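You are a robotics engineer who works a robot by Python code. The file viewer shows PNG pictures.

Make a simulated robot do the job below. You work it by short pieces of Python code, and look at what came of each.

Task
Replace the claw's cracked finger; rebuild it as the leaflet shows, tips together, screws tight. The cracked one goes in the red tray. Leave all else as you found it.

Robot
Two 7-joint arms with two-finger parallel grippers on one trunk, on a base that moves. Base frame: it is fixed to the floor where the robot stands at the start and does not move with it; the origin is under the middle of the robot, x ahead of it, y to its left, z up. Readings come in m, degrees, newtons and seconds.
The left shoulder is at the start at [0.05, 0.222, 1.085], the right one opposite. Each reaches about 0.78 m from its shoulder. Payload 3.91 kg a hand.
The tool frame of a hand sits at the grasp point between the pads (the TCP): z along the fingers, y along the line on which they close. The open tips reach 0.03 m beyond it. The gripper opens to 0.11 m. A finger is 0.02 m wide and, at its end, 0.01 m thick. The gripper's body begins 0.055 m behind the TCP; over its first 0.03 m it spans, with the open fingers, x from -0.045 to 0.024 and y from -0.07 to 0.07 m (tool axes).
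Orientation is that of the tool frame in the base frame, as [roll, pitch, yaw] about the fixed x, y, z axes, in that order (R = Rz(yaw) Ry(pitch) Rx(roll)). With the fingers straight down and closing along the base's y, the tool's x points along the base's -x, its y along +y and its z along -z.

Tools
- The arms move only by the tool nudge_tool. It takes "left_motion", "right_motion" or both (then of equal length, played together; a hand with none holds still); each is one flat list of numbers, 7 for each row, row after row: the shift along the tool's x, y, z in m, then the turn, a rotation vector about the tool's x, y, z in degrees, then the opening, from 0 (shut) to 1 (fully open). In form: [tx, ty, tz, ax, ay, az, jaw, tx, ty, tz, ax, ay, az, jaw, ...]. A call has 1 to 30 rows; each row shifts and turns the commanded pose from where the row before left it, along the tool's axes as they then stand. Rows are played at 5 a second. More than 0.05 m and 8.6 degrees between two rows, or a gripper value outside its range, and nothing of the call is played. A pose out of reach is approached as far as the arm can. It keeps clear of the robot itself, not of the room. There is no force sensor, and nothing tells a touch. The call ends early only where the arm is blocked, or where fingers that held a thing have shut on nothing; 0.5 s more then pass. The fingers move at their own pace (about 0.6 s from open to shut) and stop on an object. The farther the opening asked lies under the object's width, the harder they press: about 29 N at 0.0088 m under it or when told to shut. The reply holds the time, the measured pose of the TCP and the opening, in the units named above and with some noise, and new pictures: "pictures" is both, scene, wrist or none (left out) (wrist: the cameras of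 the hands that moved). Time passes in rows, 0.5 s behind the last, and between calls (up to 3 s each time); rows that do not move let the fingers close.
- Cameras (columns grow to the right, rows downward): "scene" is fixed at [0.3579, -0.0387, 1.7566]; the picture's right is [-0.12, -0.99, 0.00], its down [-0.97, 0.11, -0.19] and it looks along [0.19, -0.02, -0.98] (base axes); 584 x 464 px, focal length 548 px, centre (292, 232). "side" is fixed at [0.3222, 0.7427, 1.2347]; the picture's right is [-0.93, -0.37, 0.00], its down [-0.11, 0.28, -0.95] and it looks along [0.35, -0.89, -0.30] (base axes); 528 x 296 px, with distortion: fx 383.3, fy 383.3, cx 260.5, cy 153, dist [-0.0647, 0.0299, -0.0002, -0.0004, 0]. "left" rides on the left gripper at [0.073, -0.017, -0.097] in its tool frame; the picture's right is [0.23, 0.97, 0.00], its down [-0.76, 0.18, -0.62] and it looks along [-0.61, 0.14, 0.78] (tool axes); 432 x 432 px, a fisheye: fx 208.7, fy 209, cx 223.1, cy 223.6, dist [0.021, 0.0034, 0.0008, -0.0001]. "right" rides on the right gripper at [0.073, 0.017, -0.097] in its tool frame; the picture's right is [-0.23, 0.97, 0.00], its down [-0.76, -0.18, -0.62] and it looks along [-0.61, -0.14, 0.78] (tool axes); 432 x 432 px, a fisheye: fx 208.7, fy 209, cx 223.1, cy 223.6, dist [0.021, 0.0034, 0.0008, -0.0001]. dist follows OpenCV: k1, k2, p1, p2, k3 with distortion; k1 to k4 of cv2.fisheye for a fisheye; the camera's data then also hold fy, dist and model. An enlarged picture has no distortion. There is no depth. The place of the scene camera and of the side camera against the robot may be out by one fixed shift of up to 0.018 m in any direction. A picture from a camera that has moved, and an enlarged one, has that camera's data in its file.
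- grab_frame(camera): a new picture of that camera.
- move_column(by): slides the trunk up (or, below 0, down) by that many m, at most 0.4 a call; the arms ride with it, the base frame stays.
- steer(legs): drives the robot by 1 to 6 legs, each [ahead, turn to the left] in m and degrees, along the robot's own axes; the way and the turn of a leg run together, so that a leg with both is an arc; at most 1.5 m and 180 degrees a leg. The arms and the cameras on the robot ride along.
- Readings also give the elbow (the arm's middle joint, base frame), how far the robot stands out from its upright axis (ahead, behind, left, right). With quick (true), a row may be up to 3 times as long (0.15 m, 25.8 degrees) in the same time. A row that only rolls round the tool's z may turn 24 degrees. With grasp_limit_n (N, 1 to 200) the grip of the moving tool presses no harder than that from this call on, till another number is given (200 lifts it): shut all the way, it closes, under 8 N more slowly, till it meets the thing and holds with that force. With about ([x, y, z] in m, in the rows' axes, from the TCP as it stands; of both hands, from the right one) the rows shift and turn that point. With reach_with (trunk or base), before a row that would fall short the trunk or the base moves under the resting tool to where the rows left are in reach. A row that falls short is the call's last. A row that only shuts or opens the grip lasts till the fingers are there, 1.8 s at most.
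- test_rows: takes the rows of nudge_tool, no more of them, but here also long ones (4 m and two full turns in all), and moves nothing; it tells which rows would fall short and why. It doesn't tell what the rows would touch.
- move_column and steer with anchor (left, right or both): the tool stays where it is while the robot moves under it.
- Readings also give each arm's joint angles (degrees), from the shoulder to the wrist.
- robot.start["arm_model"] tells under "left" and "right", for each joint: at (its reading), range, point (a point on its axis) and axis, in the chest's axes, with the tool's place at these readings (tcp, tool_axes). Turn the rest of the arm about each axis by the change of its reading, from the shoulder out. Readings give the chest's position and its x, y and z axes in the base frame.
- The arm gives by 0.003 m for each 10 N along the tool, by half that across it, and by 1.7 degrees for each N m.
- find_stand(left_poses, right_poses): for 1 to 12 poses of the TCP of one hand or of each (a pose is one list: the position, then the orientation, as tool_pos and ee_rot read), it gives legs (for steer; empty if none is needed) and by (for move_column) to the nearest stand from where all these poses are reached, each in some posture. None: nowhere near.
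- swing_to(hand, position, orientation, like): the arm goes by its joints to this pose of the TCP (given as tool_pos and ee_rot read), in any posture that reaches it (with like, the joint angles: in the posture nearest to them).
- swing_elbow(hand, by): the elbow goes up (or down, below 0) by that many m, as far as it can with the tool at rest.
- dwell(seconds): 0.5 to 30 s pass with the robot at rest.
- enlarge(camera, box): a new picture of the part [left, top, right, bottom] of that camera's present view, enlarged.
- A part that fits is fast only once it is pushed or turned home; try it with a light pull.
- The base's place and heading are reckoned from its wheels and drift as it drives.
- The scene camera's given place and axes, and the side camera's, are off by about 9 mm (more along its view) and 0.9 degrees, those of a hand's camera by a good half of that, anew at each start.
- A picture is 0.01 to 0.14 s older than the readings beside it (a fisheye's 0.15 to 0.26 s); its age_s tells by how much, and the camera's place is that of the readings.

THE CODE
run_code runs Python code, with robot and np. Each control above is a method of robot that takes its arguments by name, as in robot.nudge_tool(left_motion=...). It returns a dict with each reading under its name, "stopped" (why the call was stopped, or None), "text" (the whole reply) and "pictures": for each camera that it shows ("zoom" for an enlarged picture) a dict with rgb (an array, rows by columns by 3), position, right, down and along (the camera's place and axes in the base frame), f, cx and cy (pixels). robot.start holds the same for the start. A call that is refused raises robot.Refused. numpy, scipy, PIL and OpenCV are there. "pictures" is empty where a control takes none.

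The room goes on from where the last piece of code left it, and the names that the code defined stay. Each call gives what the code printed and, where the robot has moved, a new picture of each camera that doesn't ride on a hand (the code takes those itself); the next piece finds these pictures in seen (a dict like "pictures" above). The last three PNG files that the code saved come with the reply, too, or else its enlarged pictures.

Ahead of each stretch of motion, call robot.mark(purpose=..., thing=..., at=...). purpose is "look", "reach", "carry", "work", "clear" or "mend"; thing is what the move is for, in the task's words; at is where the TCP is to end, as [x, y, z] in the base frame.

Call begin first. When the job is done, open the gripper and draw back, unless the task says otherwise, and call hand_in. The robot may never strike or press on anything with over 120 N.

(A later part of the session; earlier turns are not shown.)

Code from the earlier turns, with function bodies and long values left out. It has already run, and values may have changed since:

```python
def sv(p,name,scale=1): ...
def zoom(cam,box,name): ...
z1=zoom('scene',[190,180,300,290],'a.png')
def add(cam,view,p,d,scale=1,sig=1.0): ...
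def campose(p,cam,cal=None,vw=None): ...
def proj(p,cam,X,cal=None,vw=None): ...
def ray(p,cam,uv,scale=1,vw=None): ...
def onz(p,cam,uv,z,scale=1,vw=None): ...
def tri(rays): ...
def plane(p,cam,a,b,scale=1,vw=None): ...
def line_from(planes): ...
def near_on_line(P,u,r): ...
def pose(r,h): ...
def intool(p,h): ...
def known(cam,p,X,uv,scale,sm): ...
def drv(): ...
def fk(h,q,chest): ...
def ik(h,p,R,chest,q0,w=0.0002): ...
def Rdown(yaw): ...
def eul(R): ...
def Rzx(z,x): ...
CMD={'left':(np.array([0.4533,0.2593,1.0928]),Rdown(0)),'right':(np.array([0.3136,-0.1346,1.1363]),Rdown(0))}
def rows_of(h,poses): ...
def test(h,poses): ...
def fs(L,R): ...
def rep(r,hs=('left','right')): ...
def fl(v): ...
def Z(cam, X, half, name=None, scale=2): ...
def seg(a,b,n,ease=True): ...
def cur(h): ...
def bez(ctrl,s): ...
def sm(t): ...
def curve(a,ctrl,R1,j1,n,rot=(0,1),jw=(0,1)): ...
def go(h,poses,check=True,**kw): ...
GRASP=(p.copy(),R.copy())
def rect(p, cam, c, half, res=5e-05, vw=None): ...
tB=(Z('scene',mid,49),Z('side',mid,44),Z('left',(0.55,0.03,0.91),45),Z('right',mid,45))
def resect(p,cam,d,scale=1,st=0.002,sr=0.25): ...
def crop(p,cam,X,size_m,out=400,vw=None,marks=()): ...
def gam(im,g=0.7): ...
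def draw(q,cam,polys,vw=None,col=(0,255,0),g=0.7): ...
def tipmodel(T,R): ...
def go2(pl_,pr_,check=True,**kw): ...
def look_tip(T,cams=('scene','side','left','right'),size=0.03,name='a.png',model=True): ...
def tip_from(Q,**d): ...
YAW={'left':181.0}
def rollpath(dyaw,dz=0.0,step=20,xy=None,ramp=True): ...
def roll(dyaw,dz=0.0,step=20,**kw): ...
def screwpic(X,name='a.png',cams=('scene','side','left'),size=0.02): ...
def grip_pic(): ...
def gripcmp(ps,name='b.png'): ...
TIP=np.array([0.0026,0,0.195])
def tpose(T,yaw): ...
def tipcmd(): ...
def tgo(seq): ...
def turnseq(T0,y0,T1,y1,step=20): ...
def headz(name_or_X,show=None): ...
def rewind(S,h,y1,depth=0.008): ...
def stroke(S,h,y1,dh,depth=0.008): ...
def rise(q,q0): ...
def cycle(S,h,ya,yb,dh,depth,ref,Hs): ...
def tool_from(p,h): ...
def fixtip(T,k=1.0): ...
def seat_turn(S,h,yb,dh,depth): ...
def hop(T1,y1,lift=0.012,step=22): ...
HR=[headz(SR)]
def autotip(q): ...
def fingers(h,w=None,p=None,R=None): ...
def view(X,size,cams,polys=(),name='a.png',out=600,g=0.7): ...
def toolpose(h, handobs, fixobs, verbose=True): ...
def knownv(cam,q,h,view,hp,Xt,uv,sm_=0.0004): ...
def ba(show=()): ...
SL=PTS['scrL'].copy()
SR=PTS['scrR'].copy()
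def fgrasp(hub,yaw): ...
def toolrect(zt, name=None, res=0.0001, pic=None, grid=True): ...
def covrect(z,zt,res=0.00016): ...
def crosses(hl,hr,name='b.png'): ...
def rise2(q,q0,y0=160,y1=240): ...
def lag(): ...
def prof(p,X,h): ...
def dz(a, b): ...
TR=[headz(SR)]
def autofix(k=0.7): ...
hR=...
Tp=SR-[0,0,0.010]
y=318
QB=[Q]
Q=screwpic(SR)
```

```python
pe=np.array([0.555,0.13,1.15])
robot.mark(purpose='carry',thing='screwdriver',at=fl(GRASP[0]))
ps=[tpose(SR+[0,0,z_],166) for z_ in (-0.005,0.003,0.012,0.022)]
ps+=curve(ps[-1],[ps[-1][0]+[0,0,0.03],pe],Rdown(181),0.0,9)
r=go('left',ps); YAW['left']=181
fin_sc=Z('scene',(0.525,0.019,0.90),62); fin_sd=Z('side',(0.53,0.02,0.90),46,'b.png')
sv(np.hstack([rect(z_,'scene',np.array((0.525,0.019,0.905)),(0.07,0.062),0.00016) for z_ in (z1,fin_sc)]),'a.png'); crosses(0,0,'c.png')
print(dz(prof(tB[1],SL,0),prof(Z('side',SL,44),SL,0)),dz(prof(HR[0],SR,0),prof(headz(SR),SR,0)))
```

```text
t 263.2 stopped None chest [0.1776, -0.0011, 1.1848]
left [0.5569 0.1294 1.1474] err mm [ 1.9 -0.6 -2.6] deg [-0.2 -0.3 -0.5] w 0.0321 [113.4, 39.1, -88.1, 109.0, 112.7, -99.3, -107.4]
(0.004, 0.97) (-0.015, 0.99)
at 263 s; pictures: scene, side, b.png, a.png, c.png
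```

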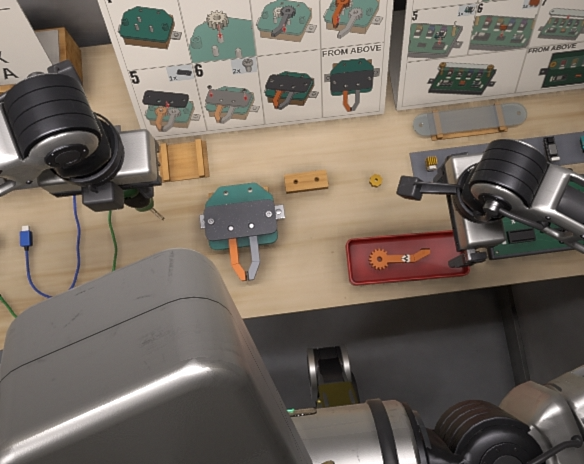

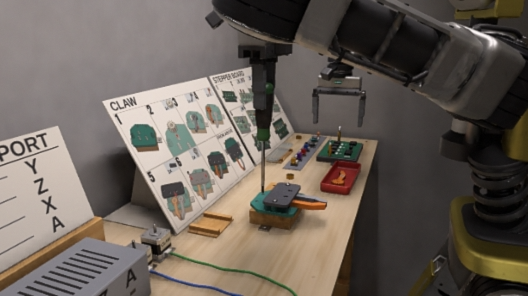

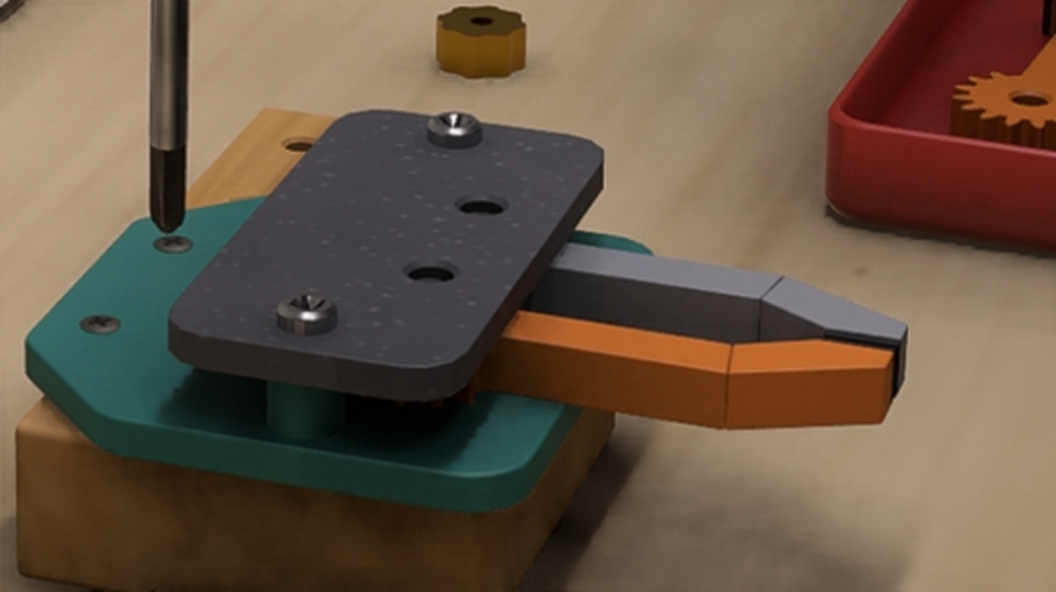

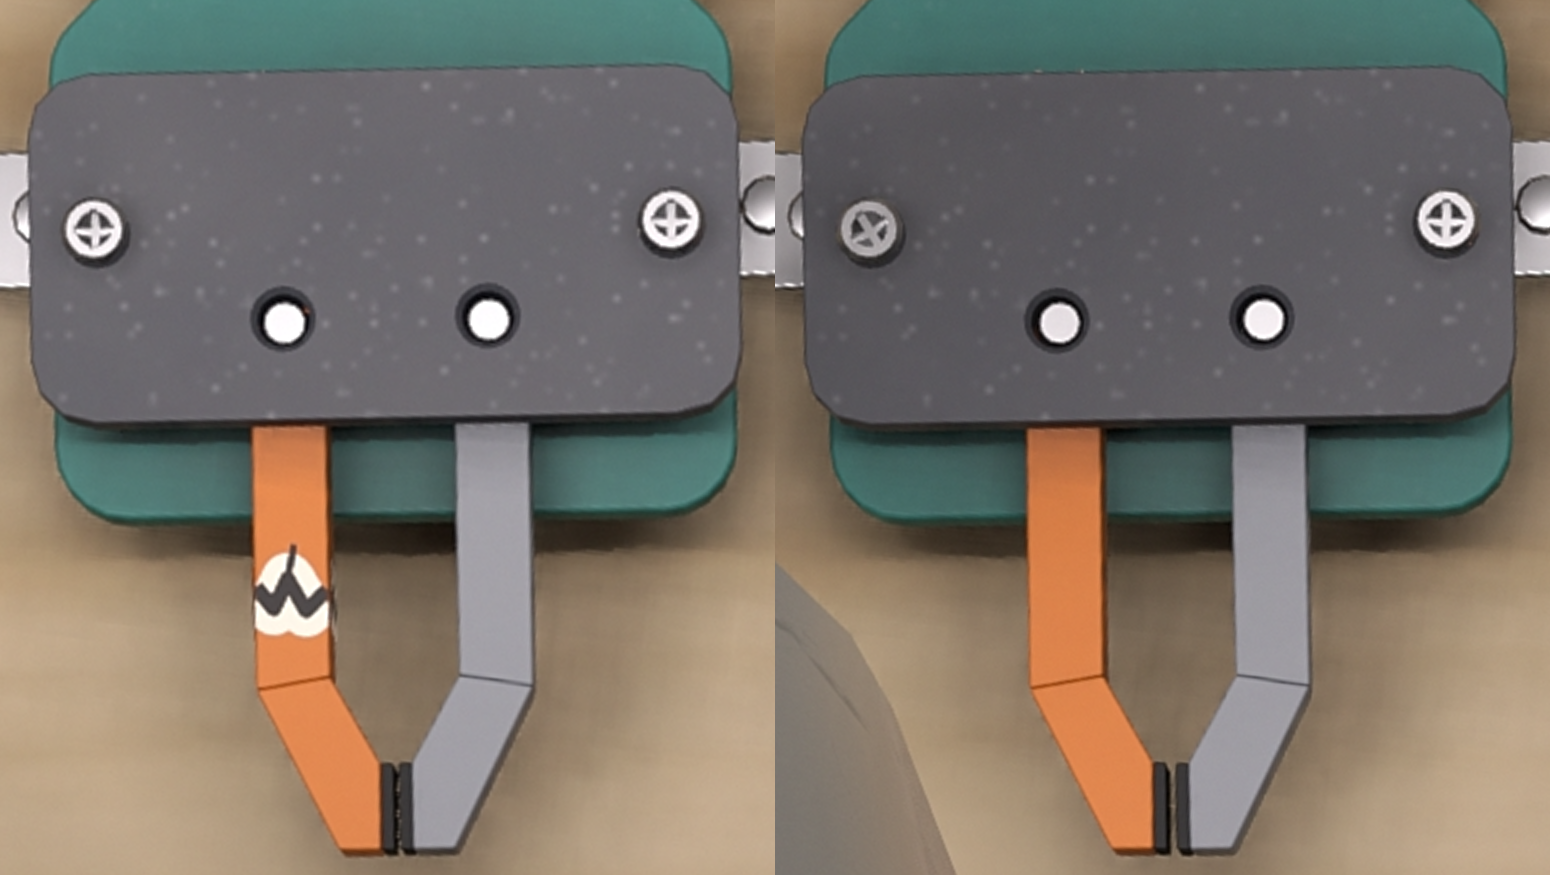

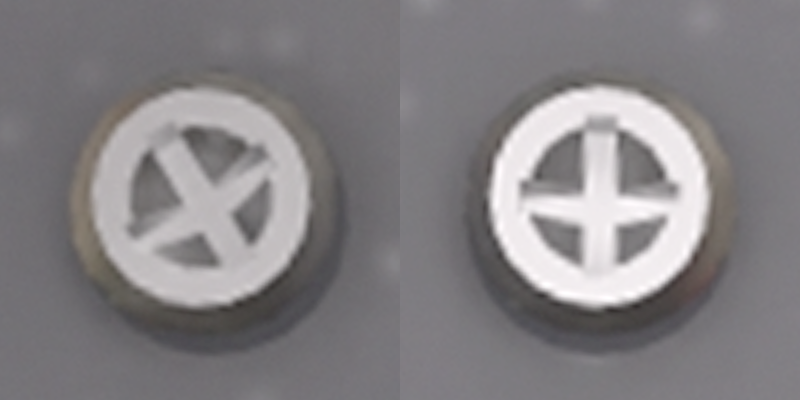

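```python
r=robot.steer(legs=[[-0.175,0]]); print(r['text'])
for h in CMD:
    p1,R1=pose(r,h); p2,R2,_=fk(h,r[h+'_joint angles'],np.zeros(3)); A=np.array(r['chest axes']).T; p2=A@p2+np.array(r['chest position'])
    yw=np.degrees(np.arctan2(-R1[1,0],-R1[0,0])); print(h,p1,p2,yw)
    CMD[h]=(np.append((p1+p2)[:2]/2,CMD[h][0][2]-0.0015),Rdown(yw))
pg2=GRASP[0]+[-0.006,0,0]; Rg2=GRASP[1]; hov=pg2+[-0.004,0,0.022]
path=curve(cur('left'),[np.array([0.47,0.17,1.135]),np.array([0.46,0.187,1.04]),hov],Rg2,0.0,24,rot=(0.0,0.8))
for p,R,j in path[1::2]: print(np.round(p,3),np.round(p+R@TIP,3))
test('left',path);
```

```text
time_s: 265.0
left_tool_pos: [0.3767, 0.1303, 1.1489]
left_ee_rot: [179.8, -0.1, 0.7]
left_gripper_width: 0.0321
left_joint angles: [113.4, 38.9, -88.0, 108.8, 112.7, -99.3, -107.4]
left_elbow: [0.271, 0.393, 1.2833]
right_tool_pos: [0.3225, -0.2787, 1.0285]
right_ee_rot: [-179.9, -0.1, 91.2]
right_gripper_width: 0.1097
right_joint angles: [96.7, 75.7, -89.6, 130.9, -84.2, 94.1, -35.5]
right_elbow: [0.1438, -0.505, 1.1965]
trunk travel left (down, up): [-0.427, 0.056]
robot x, y, heading: [-0.0029, 0.0016, 0.3]
stands out: [0.478, 0.293, 0.452, 0.567]
chest position: [-0.0007, 0.001, 1.1844]
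chest axes: [[1.0, 0.0048, 0.0002], [-0.0048, 1.0, 0.0], [-0.0002, 0.0, 1.0]]
left [0.3767 0.1303 1.1489] [0.3774 0.1322 1.1477] -179.3
right [ 0.3225 -0.2787  1.0285] [ 0.3222 -0.278   1.0282] -88.80000000000001
[0.382 0.133 1.148] [0.392 0.134 0.953]
[0.394 0.139 1.145] [0.427 0.141 0.952]
[0.412 0.147 1.137] [0.478 0.151 0.954]
[0.429 0.156 1.123] [0.534 0.164 0.959]
[0.443 0.166 1.101] [0.584 0.176 0.967]
[0.451 0.174 1.07 ] [0.62  0.188 0.974]
[0.453 0.18  1.032] [0.638 0.196 0.973]
[0.452 0.184 0.991] [0.643 0.202 0.961]
[0.448 0.186 0.951] [0.641 0.205 0.938]
[0.444 0.187 0.918] [0.637 0.206 0.907]
[0.441 0.187 0.896] [0.634 0.206 0.885]
[0.44  0.187 0.888] [0.633 0.206 0.878]
every row is in reach
at 265 s; pictures: scene, side
```

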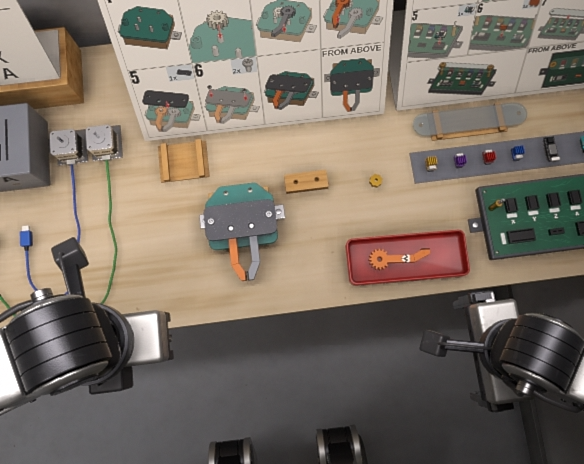

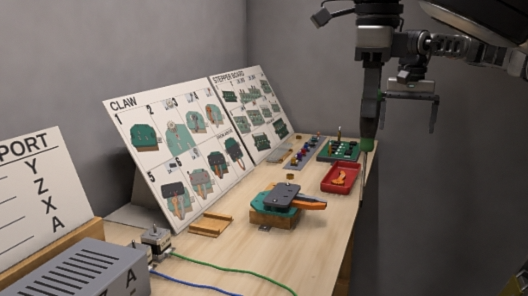

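```python
r=go('left',path)
p,R=CMD['left']
body=[[p+R@np.array(v) for v in ((0.024,0.055,-0.055),(0.024,-0.055,-0.055),(-0.024,-0.055,-0.055))]]
Q=view(np.array([0.52,0.19,0.88]),0.3,('scene','side'),fingers('left')+tipmodel(p+R@TIP,R)+body,'a.png',800)
```

```text
t 270.1 stopped None chest [-0.001, 0.001, 1.1844]
left [0.4403 0.1879 0.8876] err mm [ 0.7  1.2 -0.5] deg [ 0.04  0.15 -0.04] w 0.0319 [60.2, 41.9, -119.8, 113.9, -39.9, -94.1, -59.0]
at 270 s; pictures: scene, side, a.png
```

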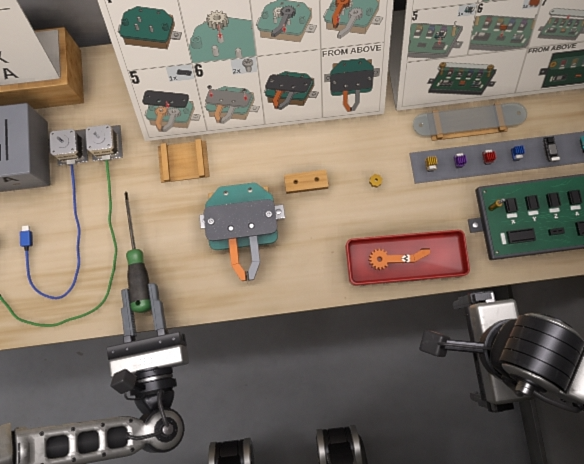

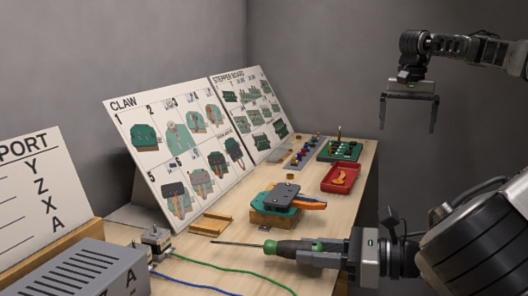

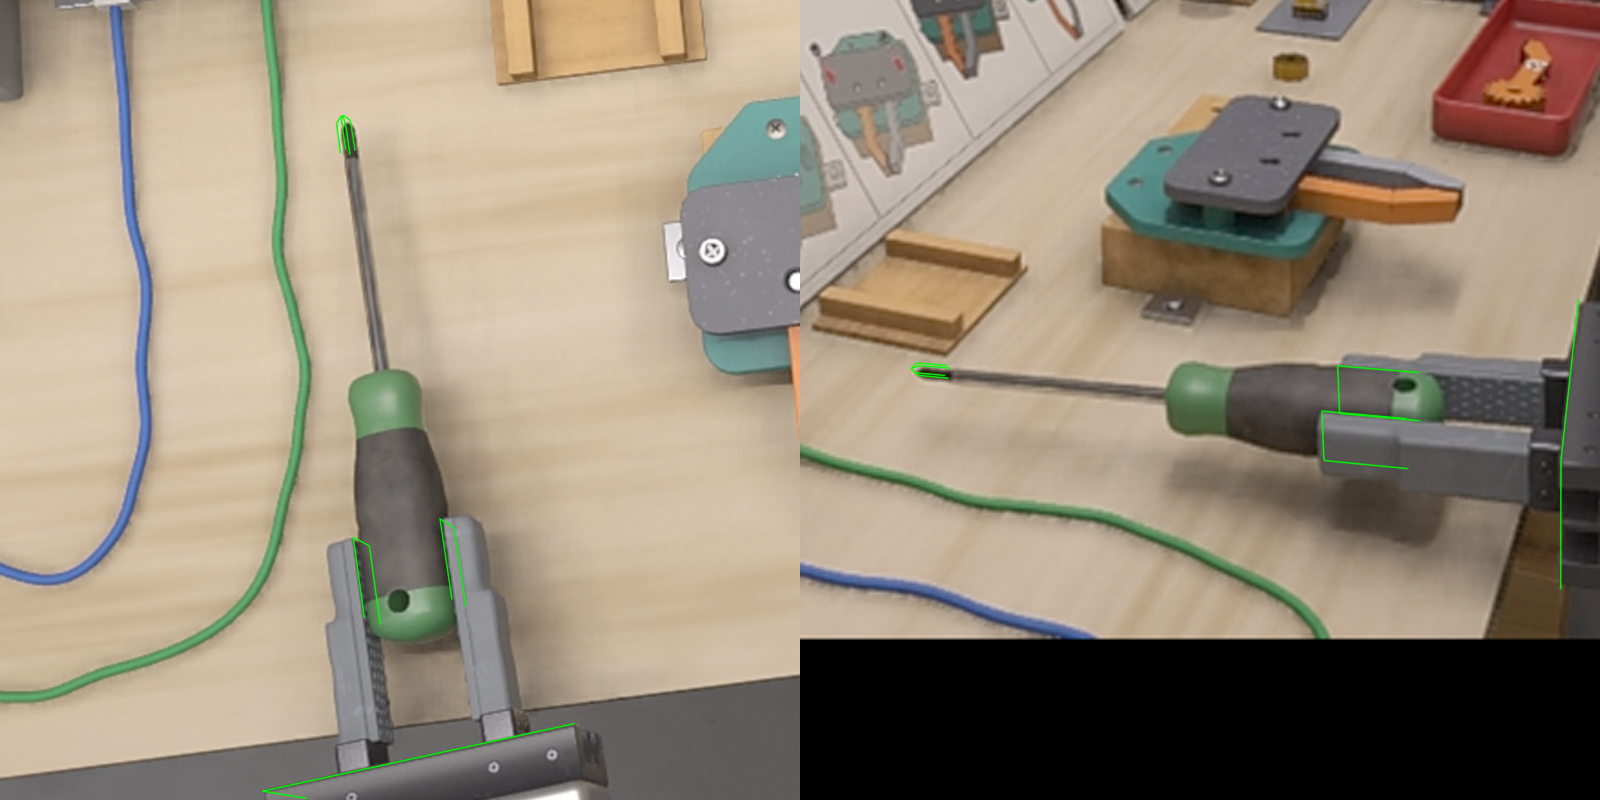

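```python
pd=np.array([0.445,0.1867,0.8667])
robot.mark(purpose='carry',thing='screwdriver',at=fl(pd))
r=go('left',curve(cur('left'),[pd+[0,0,0.008],pd],Rg2,0.0,6))
pb=pd+[-0.035,-0.003,0.10]
robot.mark(purpose='clear',thing='screwdriver',at=fl(pb))
r=go('left',[(pd,Rg2,0.45)],check=False)
r=go('left',curve(cur('left'),[pd+[-0.015,-0.001,0.03],pb],Rg2,1.0,9,jw=(0.35,1)))
st=robot.start['pictures']['scene']; nw=robot.grab_frame(camera='scene')['pictures']['scene']
sv(np.vstack([st['rgb'][40:340],nw['rgb'][40:340]]),'a.png',2)
fz=Z('scene',(0.51,-0.08,0.87),170,'b.png',2)
```

```text
t 271.4 stopped None chest [-0.0028, -0.0016, 1.1844]
left [0.4455 0.1864 0.8656] err mm [ 0.5 -0.3 -1.1] deg [-0.01 -0.56 -0.24] w 0.0319 [57.8, 39.8, -119.7, 108.4, -41.3, -93.1, -56.2]
t 272.0 stopped None chest [-0.0025, -0.0015, 1.1843]
left [0.4463 0.1857 0.8647] err mm [ 1.3 -1.  -2. ] deg [ 0.04 -0.05 -0.14] w 0.0489 [57.8, 39.6, -119.5, 108.3, -40.7, -92.9, -56.5]
t 274.1 stopped None chest [-0.0026, -0.0015, 1.1844]
left [0.4093 0.1834 0.9656] err mm [-0.7 -0.3 -1.1] deg [-0.07  0.04 -0.24] w 0.1097 [65.5, 47.6, -117.7, 131.9, -37.6, -99.9, -69.5]
at 274 s; pictures: scene, side, a.png, b.png
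```

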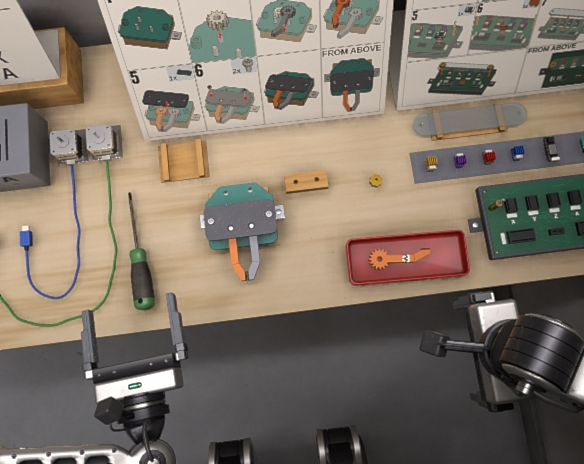

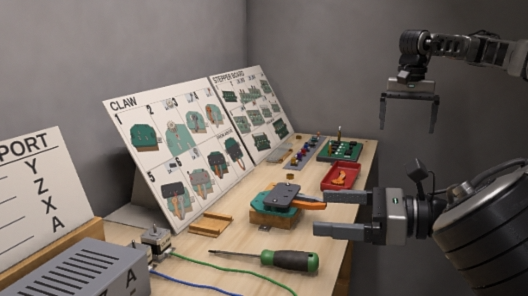

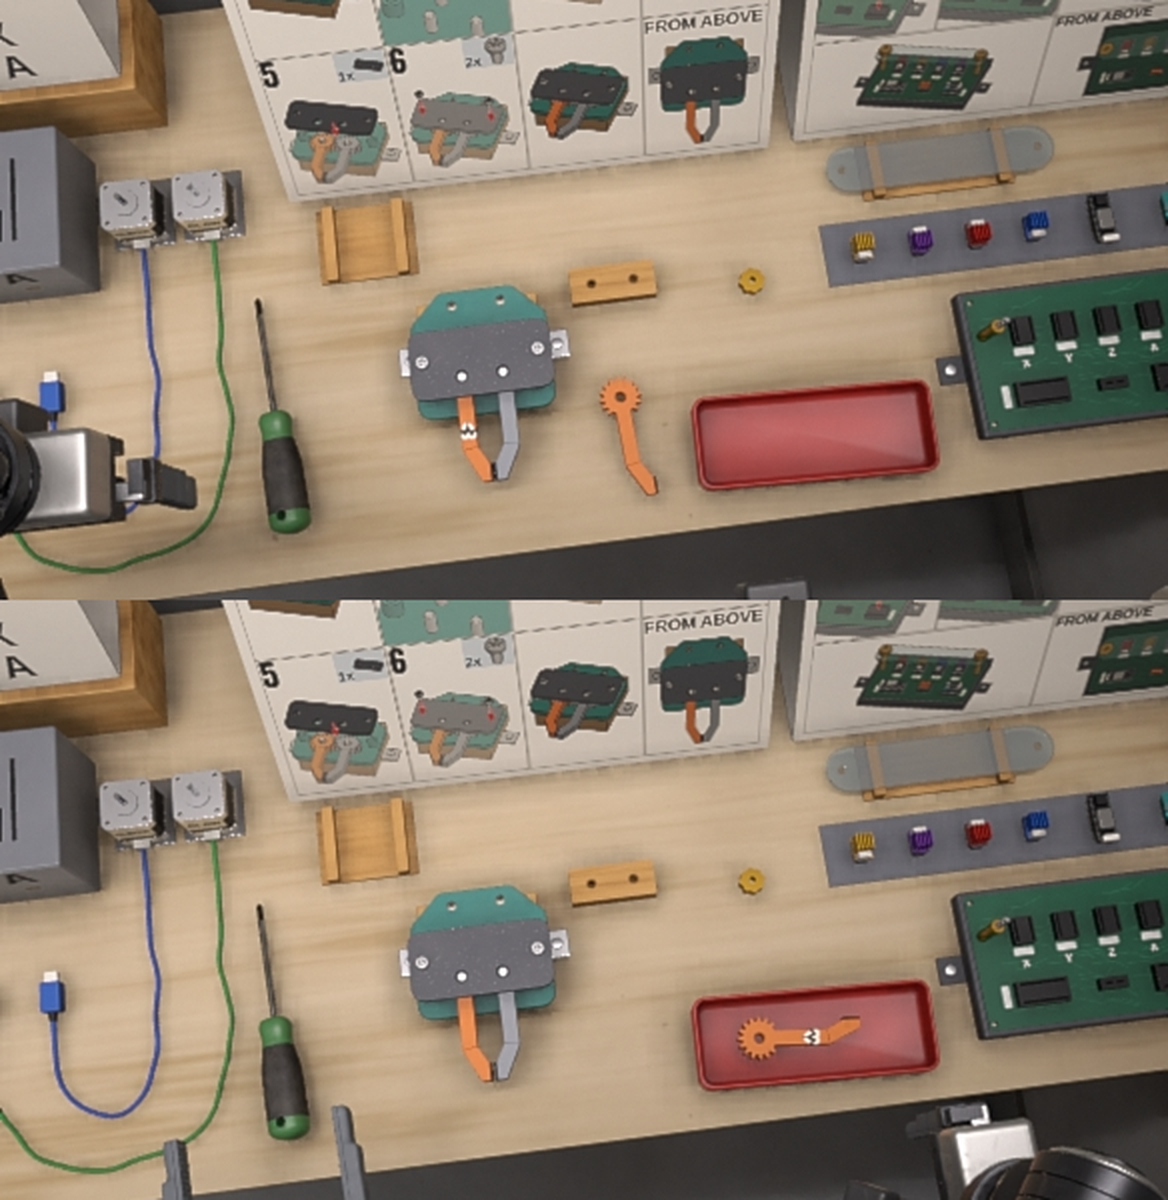

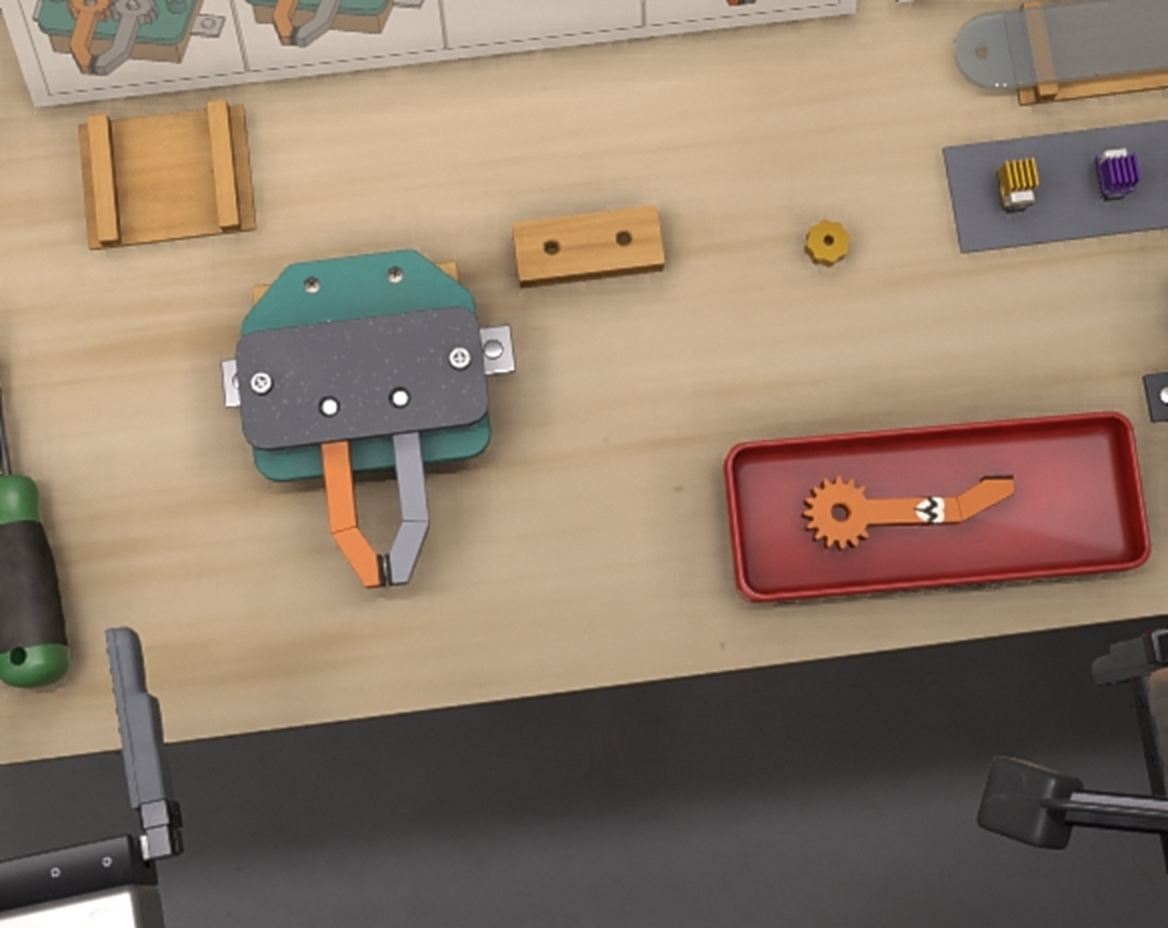

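Request:
hand_in()

```text
Handed in.
```

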